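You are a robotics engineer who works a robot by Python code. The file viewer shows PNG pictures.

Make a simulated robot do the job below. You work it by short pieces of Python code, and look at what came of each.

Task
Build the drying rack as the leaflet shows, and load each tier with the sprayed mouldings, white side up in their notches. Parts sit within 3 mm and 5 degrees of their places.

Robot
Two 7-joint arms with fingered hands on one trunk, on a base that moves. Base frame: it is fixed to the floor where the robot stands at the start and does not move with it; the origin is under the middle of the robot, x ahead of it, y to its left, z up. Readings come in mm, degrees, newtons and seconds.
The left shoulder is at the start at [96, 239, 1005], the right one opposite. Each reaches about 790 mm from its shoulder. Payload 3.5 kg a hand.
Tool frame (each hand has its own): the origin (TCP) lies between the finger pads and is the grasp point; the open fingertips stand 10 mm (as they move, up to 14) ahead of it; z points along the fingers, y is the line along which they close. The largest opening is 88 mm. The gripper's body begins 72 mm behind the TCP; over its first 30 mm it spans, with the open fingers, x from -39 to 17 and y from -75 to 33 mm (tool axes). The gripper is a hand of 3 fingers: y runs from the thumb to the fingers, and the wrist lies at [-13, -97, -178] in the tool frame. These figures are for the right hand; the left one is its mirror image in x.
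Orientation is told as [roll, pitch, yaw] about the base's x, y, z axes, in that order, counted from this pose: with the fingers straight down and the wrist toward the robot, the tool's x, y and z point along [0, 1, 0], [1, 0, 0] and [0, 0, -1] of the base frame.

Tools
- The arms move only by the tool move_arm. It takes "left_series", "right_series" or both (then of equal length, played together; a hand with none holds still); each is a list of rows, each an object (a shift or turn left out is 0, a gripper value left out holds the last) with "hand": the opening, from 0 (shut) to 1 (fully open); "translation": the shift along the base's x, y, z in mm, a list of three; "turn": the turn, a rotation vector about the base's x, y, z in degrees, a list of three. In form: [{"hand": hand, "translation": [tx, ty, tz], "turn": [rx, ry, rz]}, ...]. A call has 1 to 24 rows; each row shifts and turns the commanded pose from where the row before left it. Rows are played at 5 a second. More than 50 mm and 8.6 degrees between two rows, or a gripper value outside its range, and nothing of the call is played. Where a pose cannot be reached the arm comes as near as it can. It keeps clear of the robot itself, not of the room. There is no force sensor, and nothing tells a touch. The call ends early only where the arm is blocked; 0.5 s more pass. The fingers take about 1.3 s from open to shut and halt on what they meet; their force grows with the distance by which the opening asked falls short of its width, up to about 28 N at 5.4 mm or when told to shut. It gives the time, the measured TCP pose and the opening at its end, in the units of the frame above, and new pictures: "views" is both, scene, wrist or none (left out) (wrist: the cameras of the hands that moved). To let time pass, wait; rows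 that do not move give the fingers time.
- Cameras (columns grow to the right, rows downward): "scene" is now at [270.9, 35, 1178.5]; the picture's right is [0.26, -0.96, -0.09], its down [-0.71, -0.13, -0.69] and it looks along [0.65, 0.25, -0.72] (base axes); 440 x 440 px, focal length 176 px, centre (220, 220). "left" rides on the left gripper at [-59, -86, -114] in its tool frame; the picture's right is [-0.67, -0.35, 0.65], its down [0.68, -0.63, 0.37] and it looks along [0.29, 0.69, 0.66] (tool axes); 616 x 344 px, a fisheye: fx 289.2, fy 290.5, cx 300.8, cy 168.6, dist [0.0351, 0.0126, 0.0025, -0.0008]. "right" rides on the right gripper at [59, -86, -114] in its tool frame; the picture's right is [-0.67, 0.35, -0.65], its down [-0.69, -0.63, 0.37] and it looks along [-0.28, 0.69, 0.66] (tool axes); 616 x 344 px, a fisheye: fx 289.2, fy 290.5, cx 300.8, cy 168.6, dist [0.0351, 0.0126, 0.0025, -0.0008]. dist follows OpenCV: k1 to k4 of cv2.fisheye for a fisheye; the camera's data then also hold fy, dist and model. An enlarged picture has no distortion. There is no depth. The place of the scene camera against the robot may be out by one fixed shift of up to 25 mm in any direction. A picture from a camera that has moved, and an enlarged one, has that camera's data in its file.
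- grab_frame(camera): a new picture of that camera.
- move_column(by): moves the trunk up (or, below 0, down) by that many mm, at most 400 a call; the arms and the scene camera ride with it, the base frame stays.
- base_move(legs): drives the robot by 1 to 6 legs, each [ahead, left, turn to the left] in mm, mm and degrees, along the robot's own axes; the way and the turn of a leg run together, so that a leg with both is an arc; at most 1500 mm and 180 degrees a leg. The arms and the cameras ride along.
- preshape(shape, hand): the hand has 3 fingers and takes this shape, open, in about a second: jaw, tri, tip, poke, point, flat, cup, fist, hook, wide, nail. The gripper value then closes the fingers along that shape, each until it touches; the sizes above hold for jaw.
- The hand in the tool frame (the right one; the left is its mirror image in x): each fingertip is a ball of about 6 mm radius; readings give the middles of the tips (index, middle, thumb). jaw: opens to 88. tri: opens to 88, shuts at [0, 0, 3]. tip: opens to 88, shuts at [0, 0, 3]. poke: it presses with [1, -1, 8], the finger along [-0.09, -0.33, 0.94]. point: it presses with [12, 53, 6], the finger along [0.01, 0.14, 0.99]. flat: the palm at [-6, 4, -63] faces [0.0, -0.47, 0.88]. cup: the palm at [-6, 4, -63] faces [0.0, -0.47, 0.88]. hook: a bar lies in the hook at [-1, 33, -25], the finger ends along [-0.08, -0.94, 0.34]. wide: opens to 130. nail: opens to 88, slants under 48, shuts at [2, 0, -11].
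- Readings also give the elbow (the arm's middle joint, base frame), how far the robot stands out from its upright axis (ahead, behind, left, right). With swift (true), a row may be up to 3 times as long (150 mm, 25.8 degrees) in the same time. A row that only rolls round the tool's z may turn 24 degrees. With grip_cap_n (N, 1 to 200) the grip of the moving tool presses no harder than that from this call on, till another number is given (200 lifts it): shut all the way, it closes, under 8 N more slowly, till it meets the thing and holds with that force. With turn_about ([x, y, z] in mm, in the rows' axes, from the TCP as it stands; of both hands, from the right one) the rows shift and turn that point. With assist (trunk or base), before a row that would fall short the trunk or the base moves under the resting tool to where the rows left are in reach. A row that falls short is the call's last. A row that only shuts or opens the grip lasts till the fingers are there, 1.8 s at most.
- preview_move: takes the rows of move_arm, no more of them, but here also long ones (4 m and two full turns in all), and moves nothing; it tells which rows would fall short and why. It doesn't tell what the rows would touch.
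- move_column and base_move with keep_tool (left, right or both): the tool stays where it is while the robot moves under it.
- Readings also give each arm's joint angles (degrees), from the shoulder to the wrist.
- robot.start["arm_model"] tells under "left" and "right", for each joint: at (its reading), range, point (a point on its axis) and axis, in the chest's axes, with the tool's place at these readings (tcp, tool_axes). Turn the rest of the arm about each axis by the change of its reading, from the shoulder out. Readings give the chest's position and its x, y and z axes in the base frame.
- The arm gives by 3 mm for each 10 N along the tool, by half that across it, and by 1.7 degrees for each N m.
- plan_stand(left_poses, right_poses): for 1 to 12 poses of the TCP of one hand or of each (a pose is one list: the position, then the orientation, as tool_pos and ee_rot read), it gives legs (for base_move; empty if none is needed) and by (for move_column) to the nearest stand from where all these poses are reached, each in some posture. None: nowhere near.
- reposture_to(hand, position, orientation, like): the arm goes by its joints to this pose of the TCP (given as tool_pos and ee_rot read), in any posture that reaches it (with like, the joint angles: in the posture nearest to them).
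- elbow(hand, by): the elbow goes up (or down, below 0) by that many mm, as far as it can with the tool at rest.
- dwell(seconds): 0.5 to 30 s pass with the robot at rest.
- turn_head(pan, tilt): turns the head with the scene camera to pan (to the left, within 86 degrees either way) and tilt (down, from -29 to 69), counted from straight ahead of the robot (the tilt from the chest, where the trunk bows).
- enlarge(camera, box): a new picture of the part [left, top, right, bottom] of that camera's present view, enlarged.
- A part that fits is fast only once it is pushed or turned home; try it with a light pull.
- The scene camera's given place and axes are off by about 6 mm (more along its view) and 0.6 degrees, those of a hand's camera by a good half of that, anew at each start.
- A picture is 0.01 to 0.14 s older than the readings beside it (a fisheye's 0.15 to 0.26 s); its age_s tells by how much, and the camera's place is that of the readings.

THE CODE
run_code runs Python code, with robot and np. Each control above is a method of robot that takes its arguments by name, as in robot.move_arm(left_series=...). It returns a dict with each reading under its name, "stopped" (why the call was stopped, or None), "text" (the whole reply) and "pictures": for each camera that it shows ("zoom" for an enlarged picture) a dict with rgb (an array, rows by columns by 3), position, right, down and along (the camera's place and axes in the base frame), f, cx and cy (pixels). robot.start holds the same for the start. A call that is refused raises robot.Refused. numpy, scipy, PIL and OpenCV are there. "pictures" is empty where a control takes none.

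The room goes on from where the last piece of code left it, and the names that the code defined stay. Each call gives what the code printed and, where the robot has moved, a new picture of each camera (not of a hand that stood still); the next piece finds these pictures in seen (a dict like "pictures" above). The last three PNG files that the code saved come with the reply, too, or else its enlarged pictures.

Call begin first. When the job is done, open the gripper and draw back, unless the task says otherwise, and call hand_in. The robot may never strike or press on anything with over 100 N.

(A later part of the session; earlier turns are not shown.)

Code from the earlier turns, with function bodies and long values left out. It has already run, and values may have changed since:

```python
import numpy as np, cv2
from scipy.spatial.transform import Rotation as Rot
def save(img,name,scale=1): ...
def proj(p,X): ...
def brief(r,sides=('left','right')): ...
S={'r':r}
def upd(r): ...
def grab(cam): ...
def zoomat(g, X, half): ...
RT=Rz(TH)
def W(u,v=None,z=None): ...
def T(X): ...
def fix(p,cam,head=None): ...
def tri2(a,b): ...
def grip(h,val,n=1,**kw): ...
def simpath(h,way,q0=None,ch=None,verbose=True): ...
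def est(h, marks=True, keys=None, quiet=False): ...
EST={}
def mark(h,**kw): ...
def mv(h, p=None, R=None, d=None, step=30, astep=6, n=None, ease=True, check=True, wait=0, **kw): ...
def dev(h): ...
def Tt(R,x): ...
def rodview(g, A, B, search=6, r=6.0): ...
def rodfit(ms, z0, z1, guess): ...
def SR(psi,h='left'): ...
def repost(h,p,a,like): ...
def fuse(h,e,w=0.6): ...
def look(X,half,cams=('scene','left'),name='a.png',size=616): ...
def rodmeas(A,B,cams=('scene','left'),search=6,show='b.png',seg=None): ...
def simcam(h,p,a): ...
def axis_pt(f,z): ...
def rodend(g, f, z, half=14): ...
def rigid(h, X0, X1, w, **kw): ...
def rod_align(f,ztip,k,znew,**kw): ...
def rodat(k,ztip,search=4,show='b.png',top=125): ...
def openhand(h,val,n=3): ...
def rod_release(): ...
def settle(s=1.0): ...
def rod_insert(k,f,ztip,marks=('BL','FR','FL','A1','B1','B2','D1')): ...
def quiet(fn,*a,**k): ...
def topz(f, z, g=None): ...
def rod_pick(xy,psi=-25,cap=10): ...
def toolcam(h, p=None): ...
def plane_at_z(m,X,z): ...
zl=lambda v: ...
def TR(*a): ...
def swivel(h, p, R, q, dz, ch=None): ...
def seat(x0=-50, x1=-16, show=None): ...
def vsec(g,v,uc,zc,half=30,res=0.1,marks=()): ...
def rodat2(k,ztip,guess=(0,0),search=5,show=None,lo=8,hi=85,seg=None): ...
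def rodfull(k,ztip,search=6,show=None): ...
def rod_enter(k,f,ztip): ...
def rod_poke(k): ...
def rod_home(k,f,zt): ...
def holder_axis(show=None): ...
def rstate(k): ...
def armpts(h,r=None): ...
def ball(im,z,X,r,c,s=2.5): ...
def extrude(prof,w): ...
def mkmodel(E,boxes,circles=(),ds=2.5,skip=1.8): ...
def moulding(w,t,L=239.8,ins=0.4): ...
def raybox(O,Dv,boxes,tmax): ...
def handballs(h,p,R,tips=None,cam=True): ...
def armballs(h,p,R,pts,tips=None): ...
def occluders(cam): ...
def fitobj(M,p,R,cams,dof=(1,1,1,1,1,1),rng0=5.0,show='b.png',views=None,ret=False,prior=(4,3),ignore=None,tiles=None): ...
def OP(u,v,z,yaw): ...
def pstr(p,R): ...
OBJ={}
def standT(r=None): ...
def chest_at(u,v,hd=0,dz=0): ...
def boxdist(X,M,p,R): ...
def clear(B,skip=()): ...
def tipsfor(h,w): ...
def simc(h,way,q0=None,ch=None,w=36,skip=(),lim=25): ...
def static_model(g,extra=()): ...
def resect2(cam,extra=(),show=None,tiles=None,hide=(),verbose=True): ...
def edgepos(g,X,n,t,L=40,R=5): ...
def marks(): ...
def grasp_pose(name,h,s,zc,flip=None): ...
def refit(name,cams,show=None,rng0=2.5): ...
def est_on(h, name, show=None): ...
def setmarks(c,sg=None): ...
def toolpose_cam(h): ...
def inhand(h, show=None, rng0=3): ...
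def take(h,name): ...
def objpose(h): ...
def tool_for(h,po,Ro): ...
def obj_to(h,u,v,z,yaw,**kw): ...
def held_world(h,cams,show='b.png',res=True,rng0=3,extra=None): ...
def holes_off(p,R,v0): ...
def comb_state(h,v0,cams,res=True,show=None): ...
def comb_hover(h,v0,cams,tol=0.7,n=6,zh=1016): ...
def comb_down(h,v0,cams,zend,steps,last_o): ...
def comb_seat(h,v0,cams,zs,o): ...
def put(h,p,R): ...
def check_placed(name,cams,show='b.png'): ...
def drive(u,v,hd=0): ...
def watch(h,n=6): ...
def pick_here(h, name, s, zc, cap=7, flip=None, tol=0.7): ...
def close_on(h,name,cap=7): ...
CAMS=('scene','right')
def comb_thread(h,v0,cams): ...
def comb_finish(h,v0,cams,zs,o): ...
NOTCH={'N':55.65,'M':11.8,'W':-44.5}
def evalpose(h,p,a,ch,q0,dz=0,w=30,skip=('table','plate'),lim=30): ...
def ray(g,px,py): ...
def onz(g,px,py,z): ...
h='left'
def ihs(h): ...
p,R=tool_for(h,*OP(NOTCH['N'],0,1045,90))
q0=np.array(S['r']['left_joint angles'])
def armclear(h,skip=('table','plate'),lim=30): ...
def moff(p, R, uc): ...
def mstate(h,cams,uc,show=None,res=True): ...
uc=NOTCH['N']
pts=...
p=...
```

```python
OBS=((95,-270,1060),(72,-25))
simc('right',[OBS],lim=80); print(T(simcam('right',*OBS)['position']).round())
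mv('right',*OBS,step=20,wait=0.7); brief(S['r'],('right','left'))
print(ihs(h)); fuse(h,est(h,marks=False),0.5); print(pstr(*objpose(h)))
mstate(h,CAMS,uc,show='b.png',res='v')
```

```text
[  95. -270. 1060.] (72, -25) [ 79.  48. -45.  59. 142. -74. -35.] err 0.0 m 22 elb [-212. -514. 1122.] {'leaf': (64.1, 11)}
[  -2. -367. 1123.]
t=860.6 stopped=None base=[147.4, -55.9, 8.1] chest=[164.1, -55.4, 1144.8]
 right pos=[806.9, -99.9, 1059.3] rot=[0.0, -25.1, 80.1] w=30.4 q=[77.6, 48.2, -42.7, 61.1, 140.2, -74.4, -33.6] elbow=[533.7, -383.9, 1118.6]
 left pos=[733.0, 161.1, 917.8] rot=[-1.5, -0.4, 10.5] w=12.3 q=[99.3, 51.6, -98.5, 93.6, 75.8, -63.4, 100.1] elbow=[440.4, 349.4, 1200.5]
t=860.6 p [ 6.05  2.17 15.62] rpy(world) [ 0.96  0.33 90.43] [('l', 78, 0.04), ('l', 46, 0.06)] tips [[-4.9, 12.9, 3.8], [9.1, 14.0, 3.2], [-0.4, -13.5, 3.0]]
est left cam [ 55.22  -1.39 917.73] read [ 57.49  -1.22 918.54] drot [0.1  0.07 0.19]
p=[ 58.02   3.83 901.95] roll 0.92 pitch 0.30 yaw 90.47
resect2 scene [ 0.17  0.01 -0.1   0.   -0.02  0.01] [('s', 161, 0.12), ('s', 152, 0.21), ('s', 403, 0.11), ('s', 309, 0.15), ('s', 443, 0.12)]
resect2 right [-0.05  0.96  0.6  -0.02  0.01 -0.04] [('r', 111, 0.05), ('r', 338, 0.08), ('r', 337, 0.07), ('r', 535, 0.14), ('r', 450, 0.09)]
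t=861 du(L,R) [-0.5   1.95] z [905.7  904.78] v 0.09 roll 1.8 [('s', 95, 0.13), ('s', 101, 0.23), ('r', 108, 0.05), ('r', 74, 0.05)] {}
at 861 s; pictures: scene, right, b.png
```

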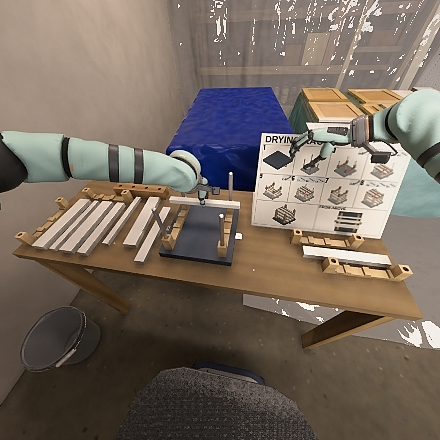

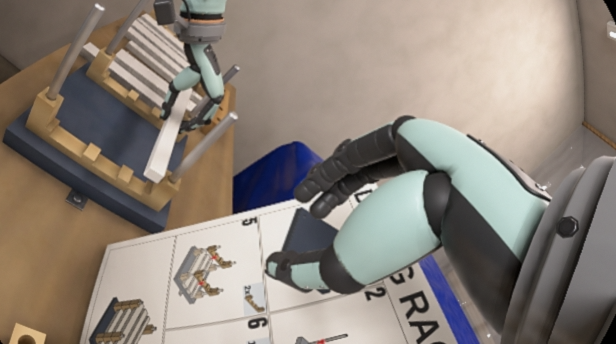

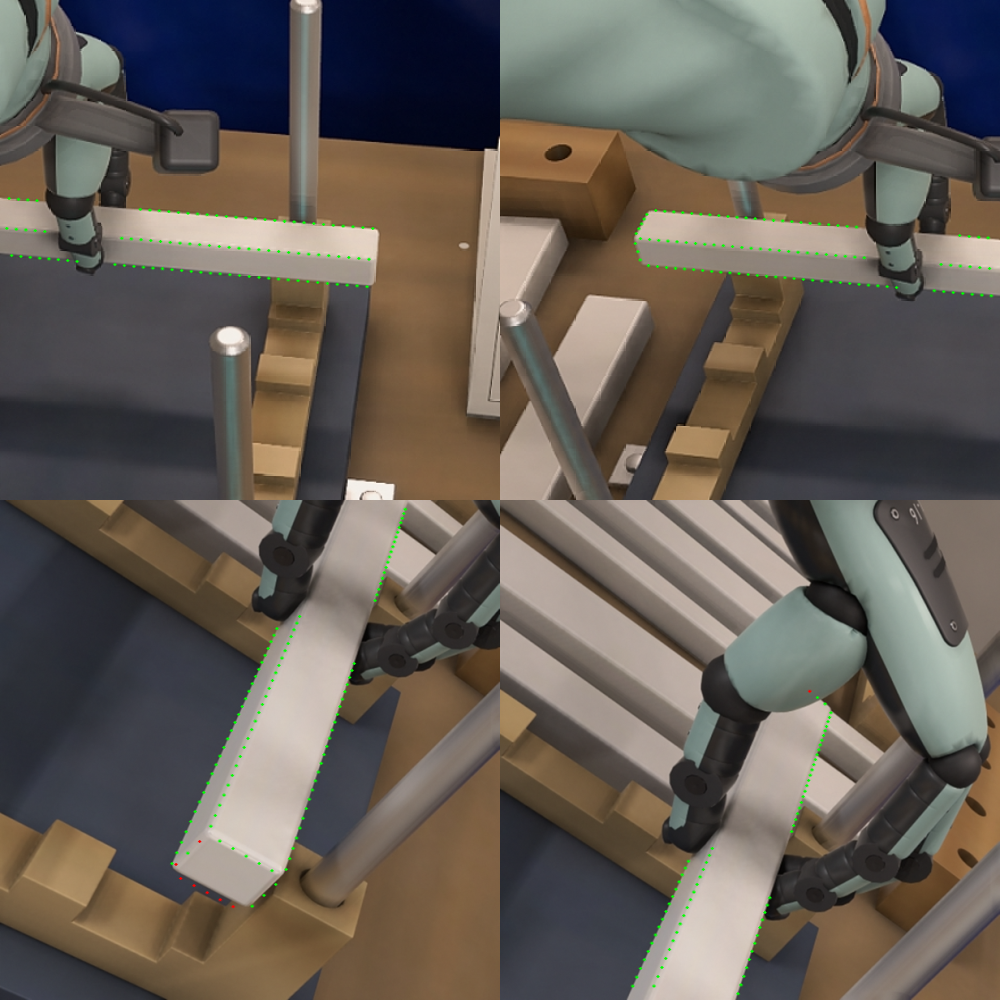

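```python
obj_to(h,uc,0,867,90,step=8,astep=1.5,wait=0.6); du,z,v=mstate(h,CAMS,uc)
for i in range(2):
    if abs(du).max()<0.5 and abs(v)<0.7 and abs(z[0]-z[1])<1.5: break
    obj_to(h,uc,0,866,90,n=2,ease=False,wait=0.6); du,z,v=mstate(h,CAMS,uc)
ims=[]
for c,X,hf in (('right',(uc,-90,862),35),('scene',(uc,-90,862),40),('scene',(uc,90,862),40)):
    ims.append(cv2.resize(zoomat(grab(c),W(X),hf)['rgb'],(500,500)))
save(np.hstack(ims),'a.png')
```

```text
t=863 du(L,R) [-1.16 -1.06] z [867.02 867.57] v -0.29 roll 0.7 [('s', 68, 0.2), ('s', 53, 0.17), ('r', 121, 0.06), ('r', 80, 0.05)] {'FL': (26.0, 52), 'FR': (24.1, 41)}
t=864 du(L,R) [1.68 1.69] z [866.44 866.6 ] v 0.47 roll -3.8 [('s', 67, 0.08), ('s', 49, 0.09), ('r', 57, 0.05), ('r', 39, 0.05)] {'FL': (24.4, 52), 'FR': (23.6, 41)}
t=866 du(L,R) [ 1.82 -2.62] z [867.11 864.65] v -0.77 roll 3.1 [('s', 82, 0.13), ('s', 81, 0.13), ('r', 118, 0.05), ('r', 73, 0.05)] {}
at 865 s; pictures: scene, left, a.png
```

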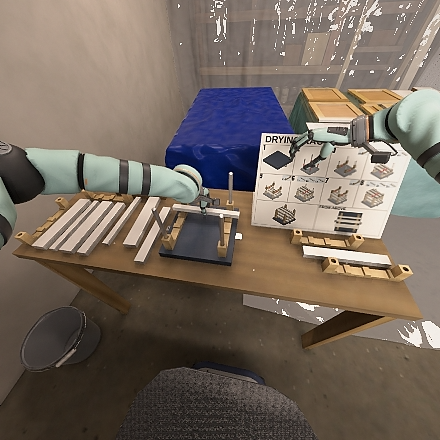

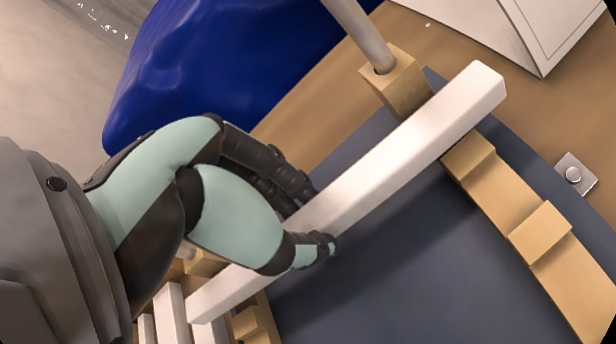

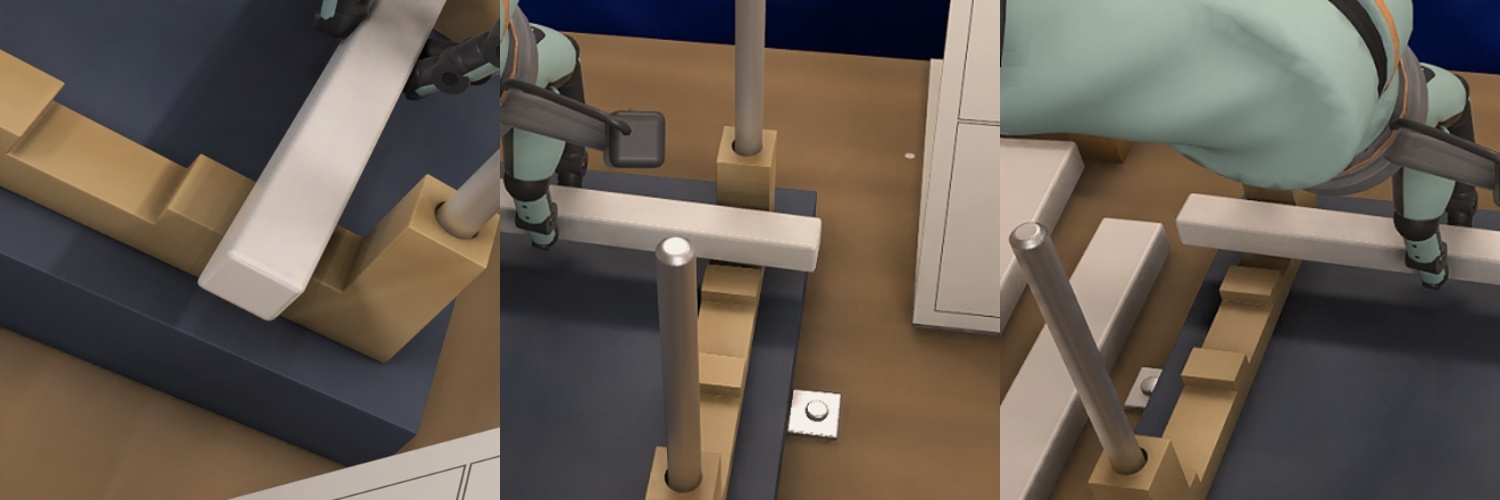

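```python
upd(robot.move_arm(left_series=[{'hand':0.0}],grip_cap_n=6))
for i in range(4):
    settle(0.8); du,z,v=mstate(h,CAMS,uc); print('    ',S['r']['left_fingertips'],S['r']['left_gripper_width'],np.round(S['r']['left_ee_rot'],1))
save(np.zeros((8,8,3),np.uint8),'a.png')
```

```text
t=867 du(L,R) [-0.03 -0.82] z [866.78 866.22] v -0.64 roll 1.1 [('s', 82, 0.16), ('s', 78, 0.08), ('r', 125, 0.16), ('r', 84, 0.17)] {}
     [[-4.9, 12.6, 4.1], [9.1, 14.0, 3.2], [0.2, -14.9, 2.8]] 13.6 [-1.6  0.9  9.7]
t=868 du(L,R) [-0.05 -0.8 ] z [866.88 866.19] v -0.71 roll 0.5 [('s', 83, 0.16), ('s', 80, 0.12), ('r', 123, 0.17), ('r', 78, 0.21)] {}
     [[-4.9, 12.6, 4.1], [9.1, 14.0, 3.2], [0.2, -14.9, 2.8]] 13.6 [-1.6  0.9  9.7]
t=868 du(L,R) [ 2.58 -3.73] z [867.33 865.26] v -0.39 roll 3.5 [('s', 81, 0.21), ('s', 80, 0.23), ('r', 122, 0.05), ('r', 81, 0.05)] {}
     [[-4.9, 12.6, 4.1], [8.5, 15.0, 3.0], [1.1, -14.6, 3.5]] 13.9 [-1.6  0.9  9.7]
t=869 du(L,R) [ 2.68 -3.75] z [867.29 865.13] v -0.33 roll 3.7 [('s', 82, 0.22), ('s', 77, 0.22), ('r', 127, 0.05), ('r', 84, 0.05)] {}
     [[-4.9, 12.6, 4.1], [8.5, 15.0, 3.0], [1.0, -14.9, 3.5]] 13.8 [-1.6  0.9  9.7]
at 869 s; pictures: scene, a.png
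```

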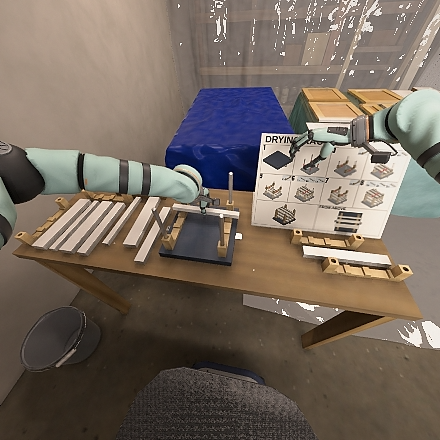

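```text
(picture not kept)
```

```python
upd(robot.move_arm(left_series=[{'hand':0.0}],grip_cap_n=4))
for i in range(10):
    r=settle(0.5); print(r['time_s'],r['left_fingertips'],r['left_gripper_width'])
mstate(h,CAMS,uc)
save(np.zeros((8,8,3),np.uint8),'a.png')
```

```text
870.4 [[-5.5, 13.4, 3.4], [8.5, 15.0, 3.0], [-0.3, -14.2, 2.5]] 12.8
870.9 [[-5.5, 13.4, 3.4], [8.5, 15.0, 3.0], [-0.3, -14.2, 2.5]] 12.8
871.4 [[-5.5, 13.4, 3.4], [8.5, 15.0, 3.0], [-0.3, -14.2, 2.5]] 12.8
871.9 [[-5.5, 13.4, 3.4], [8.5, 15.0, 3.0], [-0.3, -14.2, 2.5]] 12.8
872.4 [[-5.5, 13.4, 3.4], [8.5, 15.0, 3.0], [-0.3, -14.2, 2.5]] 12.8
872.9 [[-5.5, 13.4, 3.4], [8.5, 15.0, 3.0], [-0.3, -14.2, 2.5]] 12.8
873.4 [[-5.5, 13.4, 3.4], [8.5, 15.0, 3.0], [-0.3, -14.2, 2.5]] 12.8
873.9 [[-5.5, 13.4, 3.4], [8.5, 15.0, 3.0], [-0.3, -14.2, 2.5]] 12.8
874.5 [[-5.5, 13.4, 3.4], [8.5, 15.0, 3.0], [-0.3, -14.2, 2.5]] 12.8
875.0 [[-5.5, 13.4, 3.4], [8.5, 15.0, 3.0], [-0.3, -14.2, 2.5]] 12.8
t=875 du(L,R) [ 0.66 -1.4 ] z [864.17 868.54] v -0.94 roll -0.1 [('s', 80, 0.1), ('s', 77, 0.11), ('r', 110, 0.17), ('r', 64, 0.18)] {}
at 875 s; pictures: scene, a.png
```

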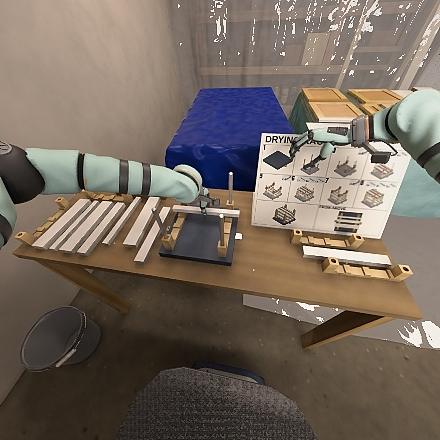

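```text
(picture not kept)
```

```python
def mto(h,uc,z,v=0,kroll=0.0,**kw):
    # bring the held moulding level and along v at (uc,v,z); its roll about the long axis is left as it is
    p,R=objpose(h); e=Rot.from_matrix(RT.T@R).as_euler('xyz',degrees=True); yaw=90 if e[2]>0 else -90
    Rn=RT@Rot.from_euler('xyz',[e[0]*(1-kroll),0,yaw],degrees=True).as_matrix()
    pp,RR=tool_for(h,W(uc,v,z),Rn); return mv(h,pp,RR,**kw)
mto(h,uc,865,n=2,ease=False,wait=0.6); du,z,v=mstate(h,CAMS,uc)
if abs(du).max()>0.6:
    mto(h,uc,864.5,n=2,ease=False,wait=0.6); du,z,v=mstate(h,CAMS,uc)
if abs(du).max()<=0.9:
    mto(h,uc,858,n=4,ease=False,wait=0.6); du,z,v=mstate(h,CAMS,uc)
def ends(uc,z,name='a.png'):
    ims=[]
    for c,X,hf in (('right',(uc,-90,z),35),('scene',(uc,-90,z),40),('scene',(uc,90,z),40)):
        ims.append(cv2.resize(zoomat(grab(c),W(X),hf)['rgb'],(500,500)))
    save(np.hstack(ims),name)
ends(uc,862)
```

```text
t=876 du(L,R) [ 1.34 -2.18] z [866.29 863.26] v 1.50 roll 2.6 [('s', 82, 0.13), ('s', 84, 0.17), ('r', 119, 0.04), ('r', 78, 0.05)] {'FR': (29.9, 41)}
t=878 du(L,R) [0.46 0.38] z [864.3  865.25] v -0.61 roll -0.4 [('s', 84, 0.17), ('s', 86, 0.17), ('r', 117, 0.18), ('r', 71, 0.17)] {}
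t=879 du(L,R) [ 0.08 -0.07] z [858.08 859.1 ] v 0.25 roll -0.3 [('s', 77, 0.22), ('s', 78, 0.17), ('r', 118, 0.19), ('r', 73, 0.21)] {'FL': (27.6, 52)}
at 879 s; pictures: scene, left, a.png
```

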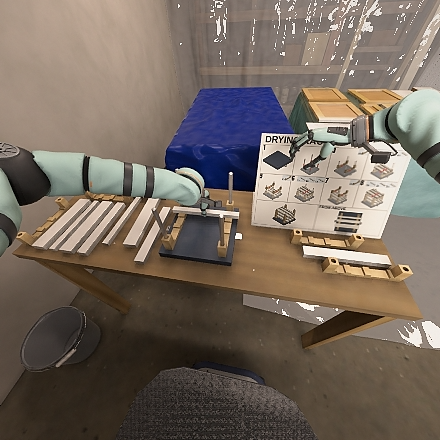

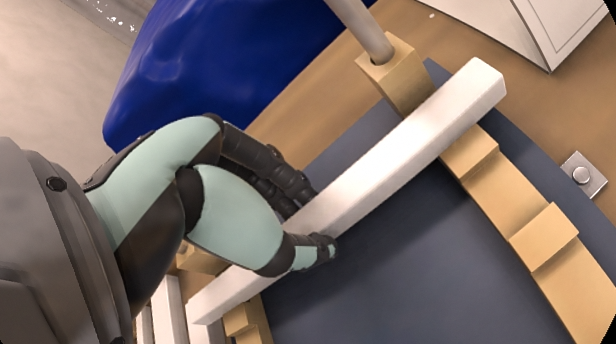

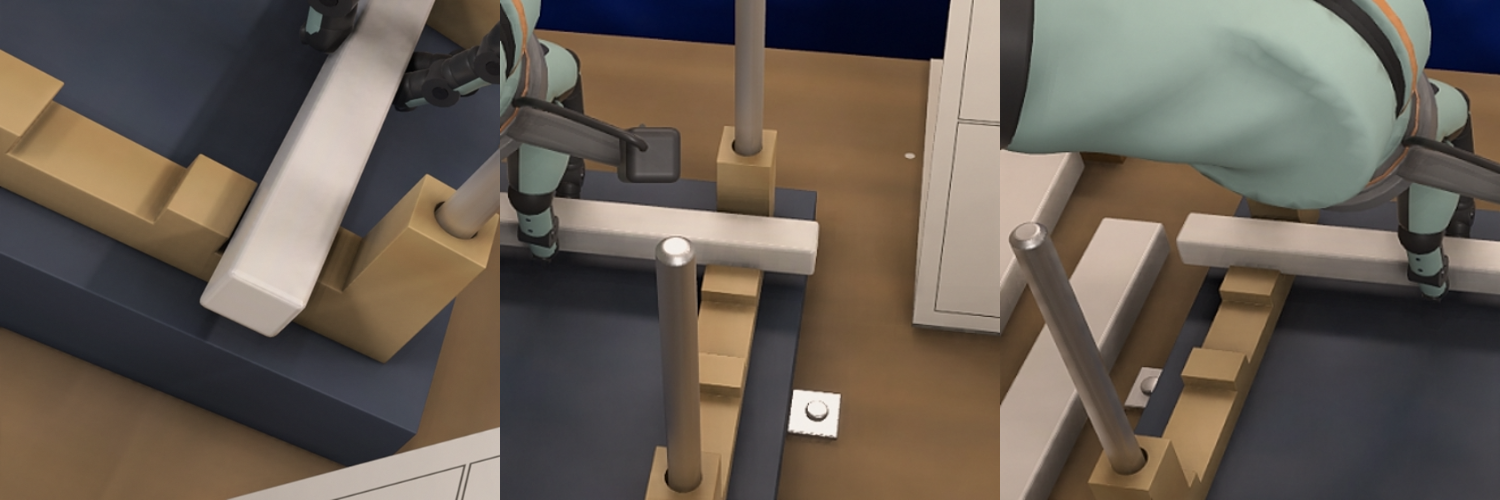

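```python
zb=854.9
mto(h,uc,zb-0.3,n=3,ease=False,wait=0.6); du,z,v=mstate(h,CAMS,uc)
openhand(h,0.37,3); settle(0.5); name=put(h,*OP(uc,0,zb,90)); EST[h]=est(h,marks=False,quiet=True)
mv(h,d=[0,0,25],step=6); mv(h,d=[0,0,1075-T(EST[h][0])[2]],step=25,wait=0.6); brief(S['r'],(h,))
p,R=check_placed(name,CAMS); print(moff(p,R,uc))
ends(uc,862)
```

```text
t=881 du(L,R) [0.58 0.83] z [854.6  855.04] v -0.56 roll -2.2 [('s', 70, 0.15), ('s', 77, 0.13), ('r', 83, 0.05), ('r', 38, 0.03)] {'FL': (26.7, 51)}
t=887.8 stopped=None base=[147.4, -55.9, 8.1] chest=[164.1, -55.9, 1147.0]
 left pos=[732.8, 158.4, 1073.0] rot=[-0.4, 1.0, 11.5] w=32.5 q=[114.7, 55.7, -93.9, 90.5, 101.5, -77.0, 89.6] elbow=[414.1, 342.8, 1281.3]
M8 p=[ 55.48  -0.56 854.61] roll 0.91 pitch 0.12 yaw 90.12 [('s', 107, 0.17), ('s', 121, 0.2), ('r', 153, 0.08), ('r', 115, 0.08)]
(array([-0.344,  0.007]), array([854.435, 854.777]), np.float64(-0.5594104111954442))
at 888 s; pictures: scene, left, b.png, a.png
```

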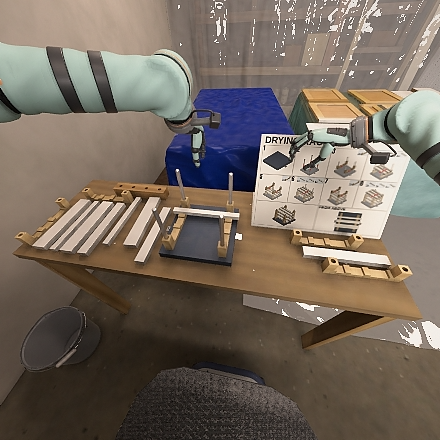

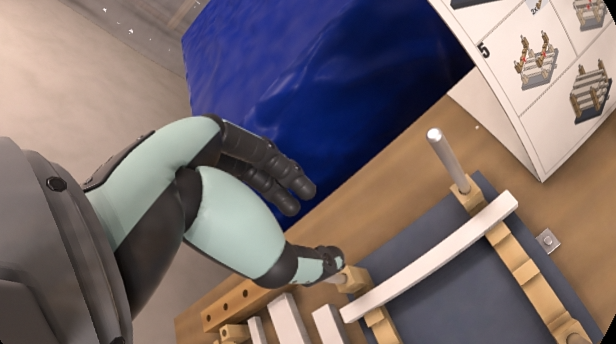

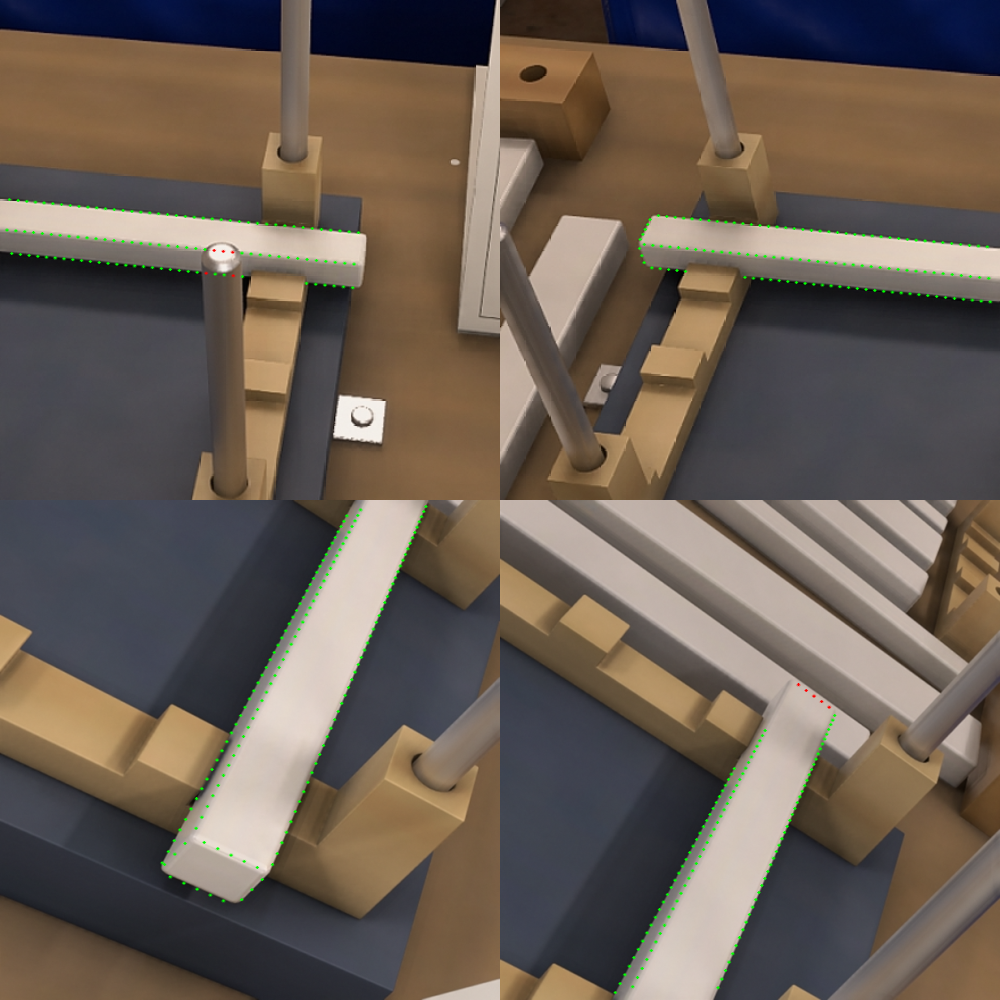

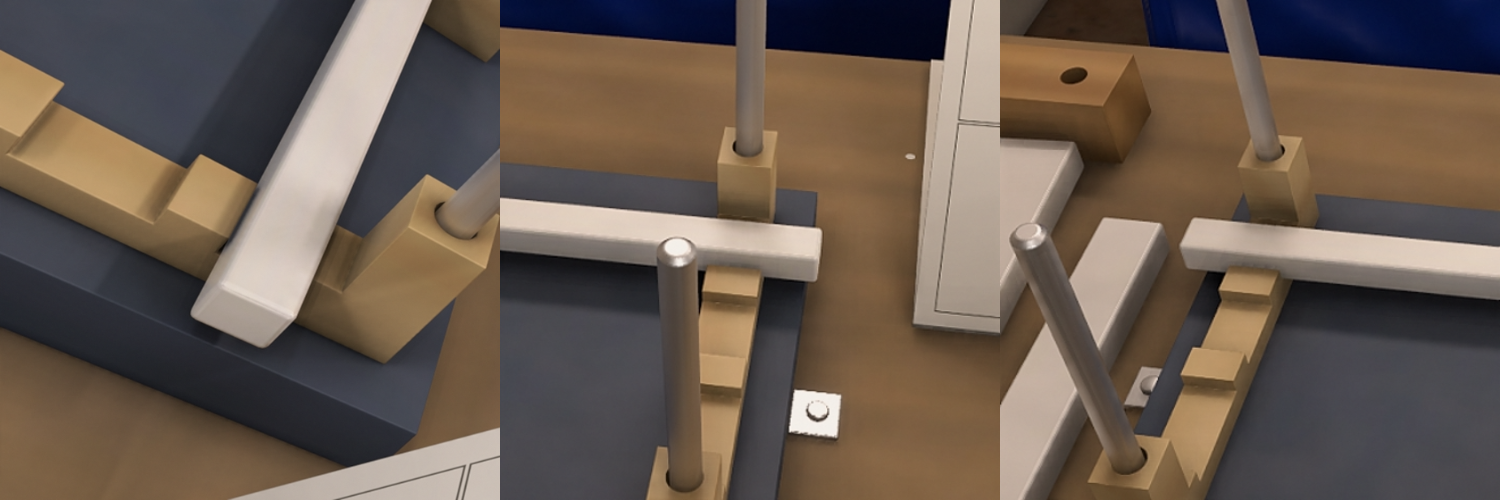

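```python
OBJ['M8']=(OBJ['M8'][0],)+OP(55.5,-0.5,854.9,90.1)
q0=S['r']['left_joint angles']
for sh,a in ((0,(0,0,-6)),(4,(0,0,-4)),(4,(0,0,4)),(3,(0,0,-5)),(12,(0,))):
    print(sh,a,evalpose('left',(11.8,sh,867.9),a,None,q0,w=34,lim=25,skip=('table','plate','A','B')))
    print('     pick',evalpose('left',(-34.3,-448.6+sh,832.9),a,chest_at(-620,-500),q0,w=36,lim=25))
drive(-620,-500); upd(robot.turn_head(pan=0,tilt=45)); mark(h)
for n in ('M9','C','D'):
    p,R=refit(n,('left',),show='b.png' if n=='M9' else None,rng0=3); print(n,pstr(p,R),S['fit'][0],'was',pstr(*OBJ[n][1:]))
```

```text
0 (0, 0, -6) q [  92.   55. -100.  102.   62.  -57.  108.] e 0.0 m 41 elb [-217.  249. 1176.] {'FL': (6.8, 40), 'FR': (10.4, 41), 'M8': (0.4, 13)}
     pick q [  92.   38. -101.   88.   63.  -58.  112.] e 0.0 m 46 elb [-251. -196. 1147.] {'C': (-0.5, 24), 'D': (1.3, 12), 'M9': (1.3, 0)}
4 (0, 0, -4) q [  93.   55. -100.  102.   63.  -59.  108.] e 0.0 m 41 elb [-216.  247. 1178.] {'FL': (9.1, 40), 'FR': (10.0, 41), 'M8': (0.6, 13)}
     pick q [  93.   37. -102.   87.   64.  -59.  111.] e 0.0 m 45 elb [-251. -199. 1149.] {'C': (-0.4, 24), 'D': (1.3, 12), 'M9': (1.3, 0)}
4 (0, 0, 4) q [  97.   51. -104.  101.   67.  -67.  109.] e 0.0 m 43 elb [-205.  224. 1187.] {'FR': (-6.9, 41), 'M8': (0.9, 2)}
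     pick q [  96.   33. -104.   85.   70.  -67.  110.] e 0.0 m 42 elb [-245. -224. 1156.] {'C': (-0.4, 24), 'D': (1.9, 1), 'M9': (1.3, 0)}
3 (0, 0, -5) q [  93.   55. -100.  102.   63.  -58.  107.] e 0.0 m 41 elb [-217.  249. 1177.] {'FL': (7.1, 40), 'FR': (11.2, 41), 'M8': (0.5, 13)}
     pick q [  92.   38. -101.   88.   64.  -59.  111.] e 0.0 m 45 elb [-251. -196. 1148.] {'C': (-0.5, 24), 'D': (1.3, 12), 'M9': (1.3, 0)}
12 (0,) q [  94.   54. -102.  102.   65.  -62.  107.] e 0.0 m 42 elb [-213.  242. 1183.] {'FL': (13.6, 40), 'FR': (9.2, 41), 'M8': (1.1, 13)}
     pick q [  94.   37. -103.   87.   66.  -63.  111.] e 0.0 m 44 elb [-249. -204. 1154.] {'C': (-0.3, 24), 'D': (1.5, 12), 'M9': (1.4, 0)}
stand [-623.9 -513.1   -0.2]
Traceback (most recent call last):
  File "code33", line 12, in mark
    def mark(h,**kw): EST[h]=est(h,**kw); return EST[h]
                             ~~~^^^^^^^^
  File "code33", line 5, in est
    if marks: resect(h,keys)
              ~~~~~~^^^^^^^^
  File "code27", line 9, in resect
    n0=len(OBS); ims,n=observe(cam,keys or FE,search=search); ob=OBS[n0:]; del OBS[n0:]
                       ~~~~~~~^^^^^^^^^^^^^^^^^^^^^^^^^^^^^^
  File "code15", line 23, in observe
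    OBS.append({'cam':cam,'k':k,'d':dc/np.linalg.norm(dc),'raw':z['raw'],'head':z['head'],'ang':r/np.linalg.norm(dc),'t':S['r']['time_s'],'c':c}); n+=1
    ^^^^^^^^^^
AttributeError: 'tuple' object has no attribute 'append'
at 892 s; pictures: scene, right, left, 4410_zoom.png, 4411_zoom.png, 4412_zoom.png
```

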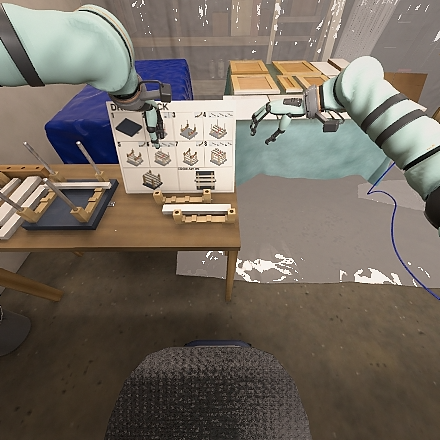

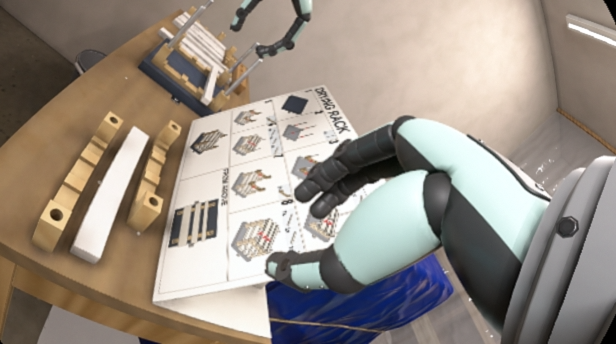

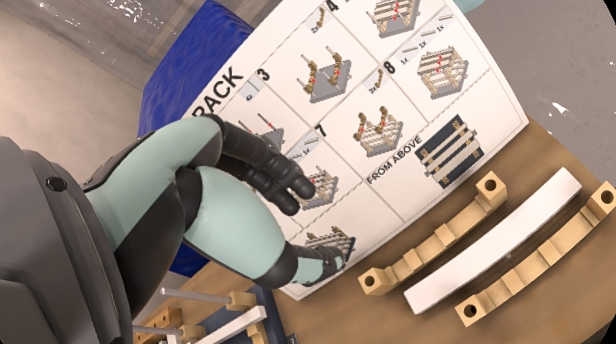

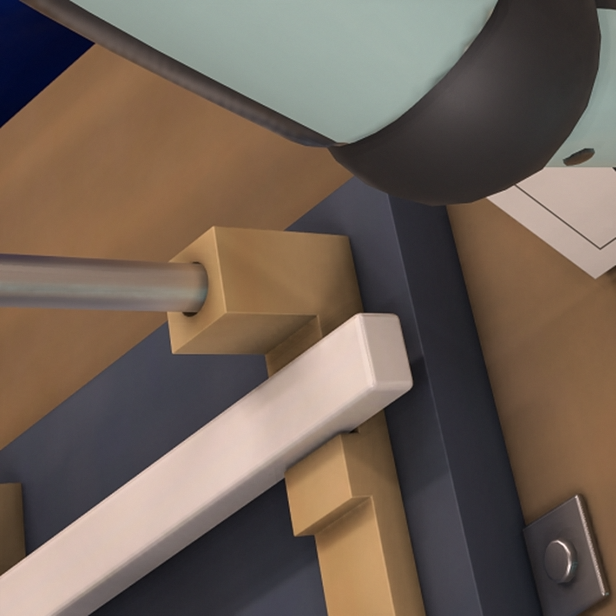

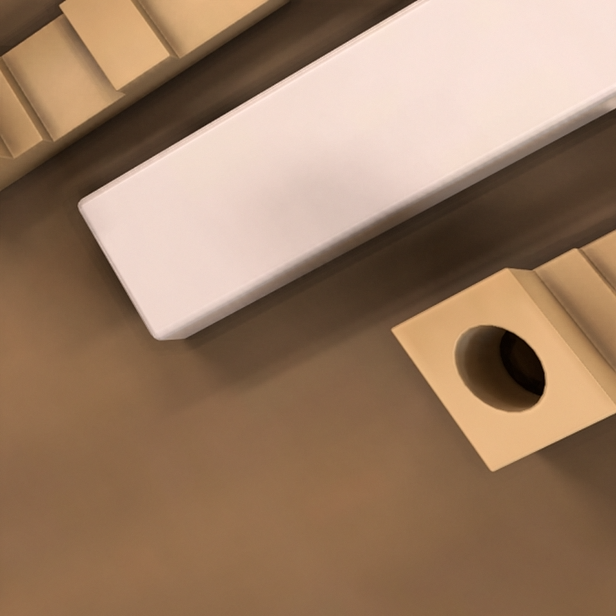

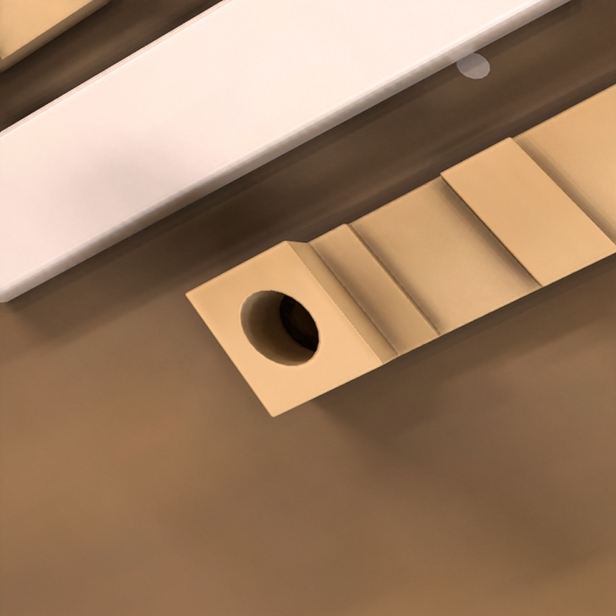

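```python
OBSP=OBS; OBS=[]
import types,re
fs={k:v for k,v in globals().items() if isinstance(v,types.FunctionType)}
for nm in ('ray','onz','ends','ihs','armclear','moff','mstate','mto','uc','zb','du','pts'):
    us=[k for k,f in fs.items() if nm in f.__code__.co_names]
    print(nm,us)
mark(h,keys=marks())
for n in ('M9','C','D'):
    p,R=refit(n,('left',),show='b.png' if n=='M9' else None,rng0=3); print(n,pstr(p,R),S['fit'][0],'was',pstr(*OBJ[n][1:]))
```

```text
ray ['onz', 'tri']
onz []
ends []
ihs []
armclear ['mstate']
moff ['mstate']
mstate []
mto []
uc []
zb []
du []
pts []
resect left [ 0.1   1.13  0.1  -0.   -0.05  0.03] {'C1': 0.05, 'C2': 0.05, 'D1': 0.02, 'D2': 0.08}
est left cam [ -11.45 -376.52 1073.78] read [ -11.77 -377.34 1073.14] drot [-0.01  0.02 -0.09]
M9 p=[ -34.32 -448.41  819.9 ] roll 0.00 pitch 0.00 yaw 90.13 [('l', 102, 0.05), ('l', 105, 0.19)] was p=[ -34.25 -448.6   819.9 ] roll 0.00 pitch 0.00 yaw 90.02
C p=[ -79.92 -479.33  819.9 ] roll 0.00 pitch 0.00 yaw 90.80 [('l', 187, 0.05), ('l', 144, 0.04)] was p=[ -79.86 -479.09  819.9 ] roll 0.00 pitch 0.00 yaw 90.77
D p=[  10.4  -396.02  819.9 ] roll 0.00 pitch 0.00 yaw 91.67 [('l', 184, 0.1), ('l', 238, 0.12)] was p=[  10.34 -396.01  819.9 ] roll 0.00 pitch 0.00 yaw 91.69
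at 892 s; pictures: b.png
```

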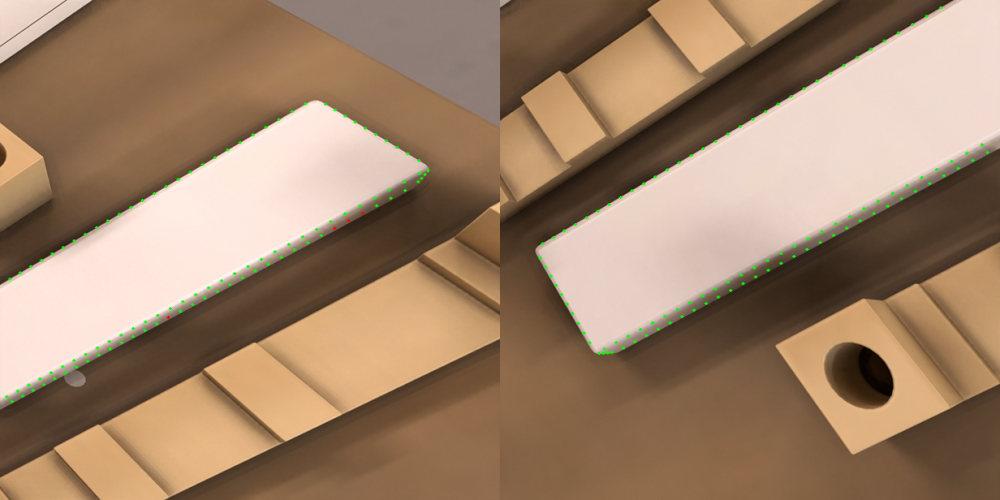

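```python
upd(robot.move_arm(left_series=[{'hand':0.435}]*2,grip_cap_n=200)); settle(0.5); print(S['r']['left_fingertips'],S['r']['left_gripper_width'])
p,R=grasp_pose('M9',h,4,13); R=TR(0.05,0,-4); print(p)
simc(h,[(p+[0,0,90],(R,)),(p,(R,))],w=37)
mv(h,p+[0,0,90],R,wait=0.7); fuse(h,est(h,keys=marks()))
mv(h,p+[0,0,25],R,step=12,wait=0.7); fuse(h,est(h,keys=marks()))
p,_=pick_here(h,'M9',4,13); print(p,T(EST[h][0]))
look(p,50,cams=('scene','left','right'),size=500)
```

```text
[[-5.6, 25.0, 3.2], [9.1, 24.5, 1.5], [-0.3, -25.1, 2.4]] 37.4
[ -34.251 -444.6    832.9  ]
[ -34. -445.  923.]  [101.  45. -98.  94.  76. -65. 106.] err 0.0 m 49 elb [-261. -185. 1204.] {}
[ -34. -445.  833.]  [  91.   39. -100.   88.   64.  -60.  110.] err 0.0 m 46 elb [-254. -198. 1145.] {'D': (0.9, 12), 'C': (-0.7, 23), 'M9': (1.9, 11), 'table': (2.4, 11)}
resect left [ 0.66  0.91  1.02  0.   -0.09  0.02] {'C2': 0.03, 'D1': 0.05, 'D2': 0.04}
est left cam [ -34.75 -443.63  924.9 ] read [ -34.64 -443.91  925.74] drot [-0.1  -0.03 -0.02]
resect left [ 0.24  1.31 -1.08 -0.04 -0.01 -0.01] {'C2': 0.02, 'D2': 0.03}
est left cam [ -34.21 -446.09  858.11] read [ -33.7  -446.56  858.24] drot [ 0.04  0.06 -0.04]
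seen at p=[ -34.39 -447.6   819.9 ] roll 0.00 pitch 0.00 yaw 89.97 dz -0.47 [('l', 101, 0.11), ('l', 50, 0.03)]
[ -34.391 -443.6    832.9  ] [ -34.179 -445.536  857.756]
at 900 s; pictures: scene, left, a.png
```

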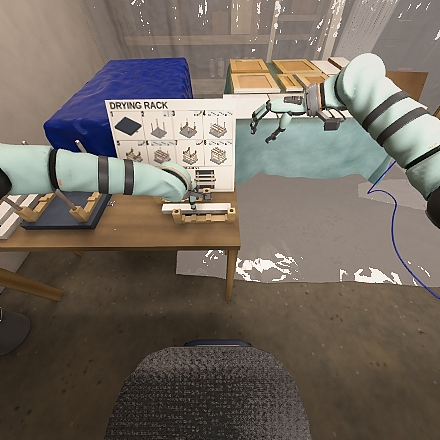

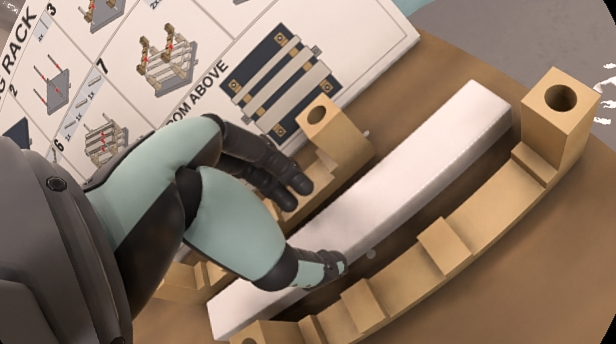

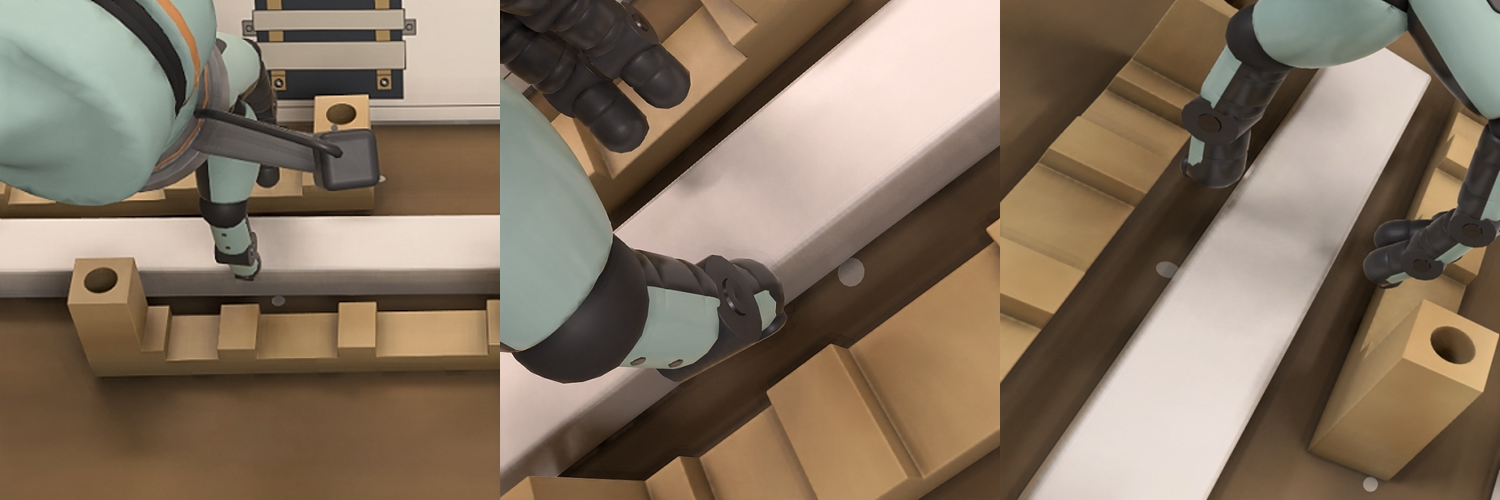

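```python
mv(h,p+[0,0,11],R,step=5,wait=0.6); z1=cv2.resize(zoomat(grab('right'),W(p),35)['rgb'],(500,500)); print(dev(h))
mv(h,p,R,step=3,wait=0.6); z2=cv2.resize(zoomat(grab('right'),W(p),35)['rgb'],(500,500)); print(dev(h),S['r']['left_fingertips'])
z3=cv2.resize(zoomat(grab('left'),W(p),35)['rgb'],(500,500)); save(np.hstack([z1,z2,z3]),'a.png')
```

```text
(array([ 0.9, -1.6,  0.9]), array([-0.1 ,  0.1 , -0.34]))
(array([-0.3, -2. ,  0.9]), array([-0.1 ,  0.1 , -0.44])) [[-5.6, 25.0, 3.2], [9.3, 24.7, 4.2], [-0.3, -25.1, 2.4]]
at 903 s; pictures: scene, left, a.png
```

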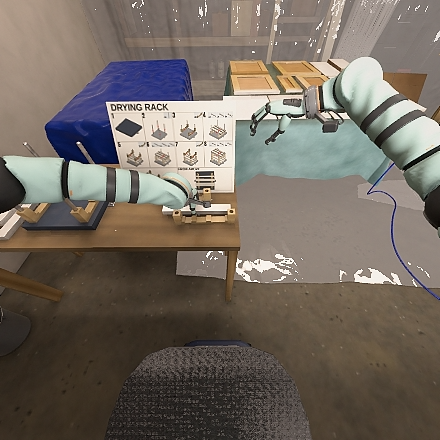

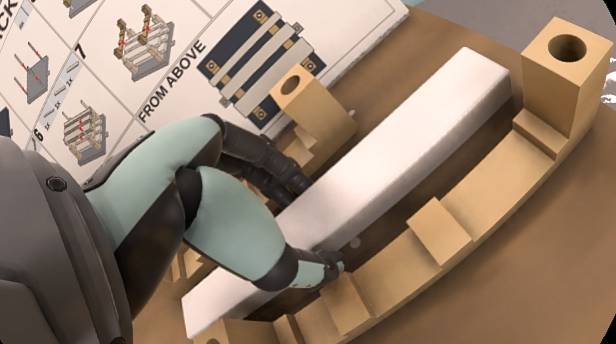

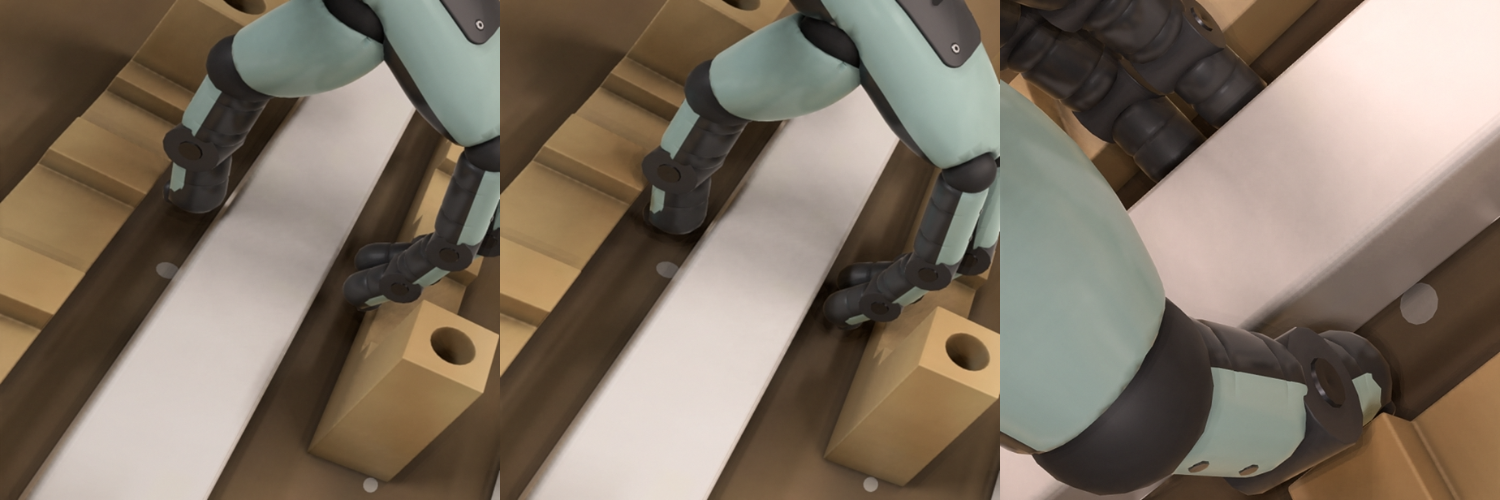

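```python
close_on(h,'M9',6)
mv(h,d=[0,0,12],step=3,wait=0.6); print(ihs(h))
mv(h,d=[0,0,50],step=8,wait=0.5); print(ihs(h))
mv(h,d=[0,0,1075-T(EST[h][0])[2]],step=15,wait=0.6); print(ihs(h))
fuse(h,est(h,marks=False),0.3)
for n in ('C','D'):
    p,R=refit(n,('left',),rng0=3); print(n,pstr(p,R),S['fit'][0],'was',pstr(*OBJ[n][1:]))
inhand(h,show='b.png')
```

```text
closed 28.9 [[-5.6, 19.1, 2.8], [9.1, 19.3, 2.5], [0.2, -20.9, 1.8]]
((array([-0.51, -0.53, -0.66]), array([ 0.71,  0.16, -0.6 ])), [('l', 99, 0.02), ('l', 39, 0.05)])
t=907.2 p [-3.67 -0.15 12.96] rpy(world) [-1.77 -1.75 90.96] [('l', 97, 0.02), ('l', 55, 0.03)] tips [[-5.6, 19.1, 2.8], [9.1, 19.6, 2.5], [0.2, -20.9, 1.8]]
t=909.6 p [-2.68 -0.76 12.98] rpy(world) [ 0.42 -1.91 89.35] [('l', 99, 0.04), ('l', 57, 0.05)] tips [[-5.6, 19.1, 2.8], [9.1, 19.0, 3.2], [0.6, -20.8, 1.5]]
t=913.4 p [-3.12 -0.22 13.44] rpy(world) [-1.75 -3.1  90.69] [('l', 97, 0.06), ('l', 56, 0.07)] tips [[-4.5, 18.7, 3.7], [9.9, 19.0, 2.6], [0.6, -20.8, 1.5]]
est left cam [ -34.62 -444.32 1074.97] read [ -34.41 -445.86 1075.34] drot [-0.25  0.12 -0.06]
C p=[ -81.47 -479.94  819.9 ] roll 0.00 pitch 0.00 yaw 91.24 [('l', 106, 0.05), ('l', 138, 0.05)] was p=[ -79.86 -479.09  819.9 ] roll 0.00 pitch 0.00 yaw 90.77
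D p=[  12.35 -396.86  819.9 ] roll 0.00 pitch 0.00 yaw 91.87 [('l', 152, 0.15), ('l', 251, 0.16)] was p=[  10.34 -396.01  819.9 ] roll 0.00 pitch 0.00 yaw 91.69
at 913 s; pictures: scene, left, b.png
```

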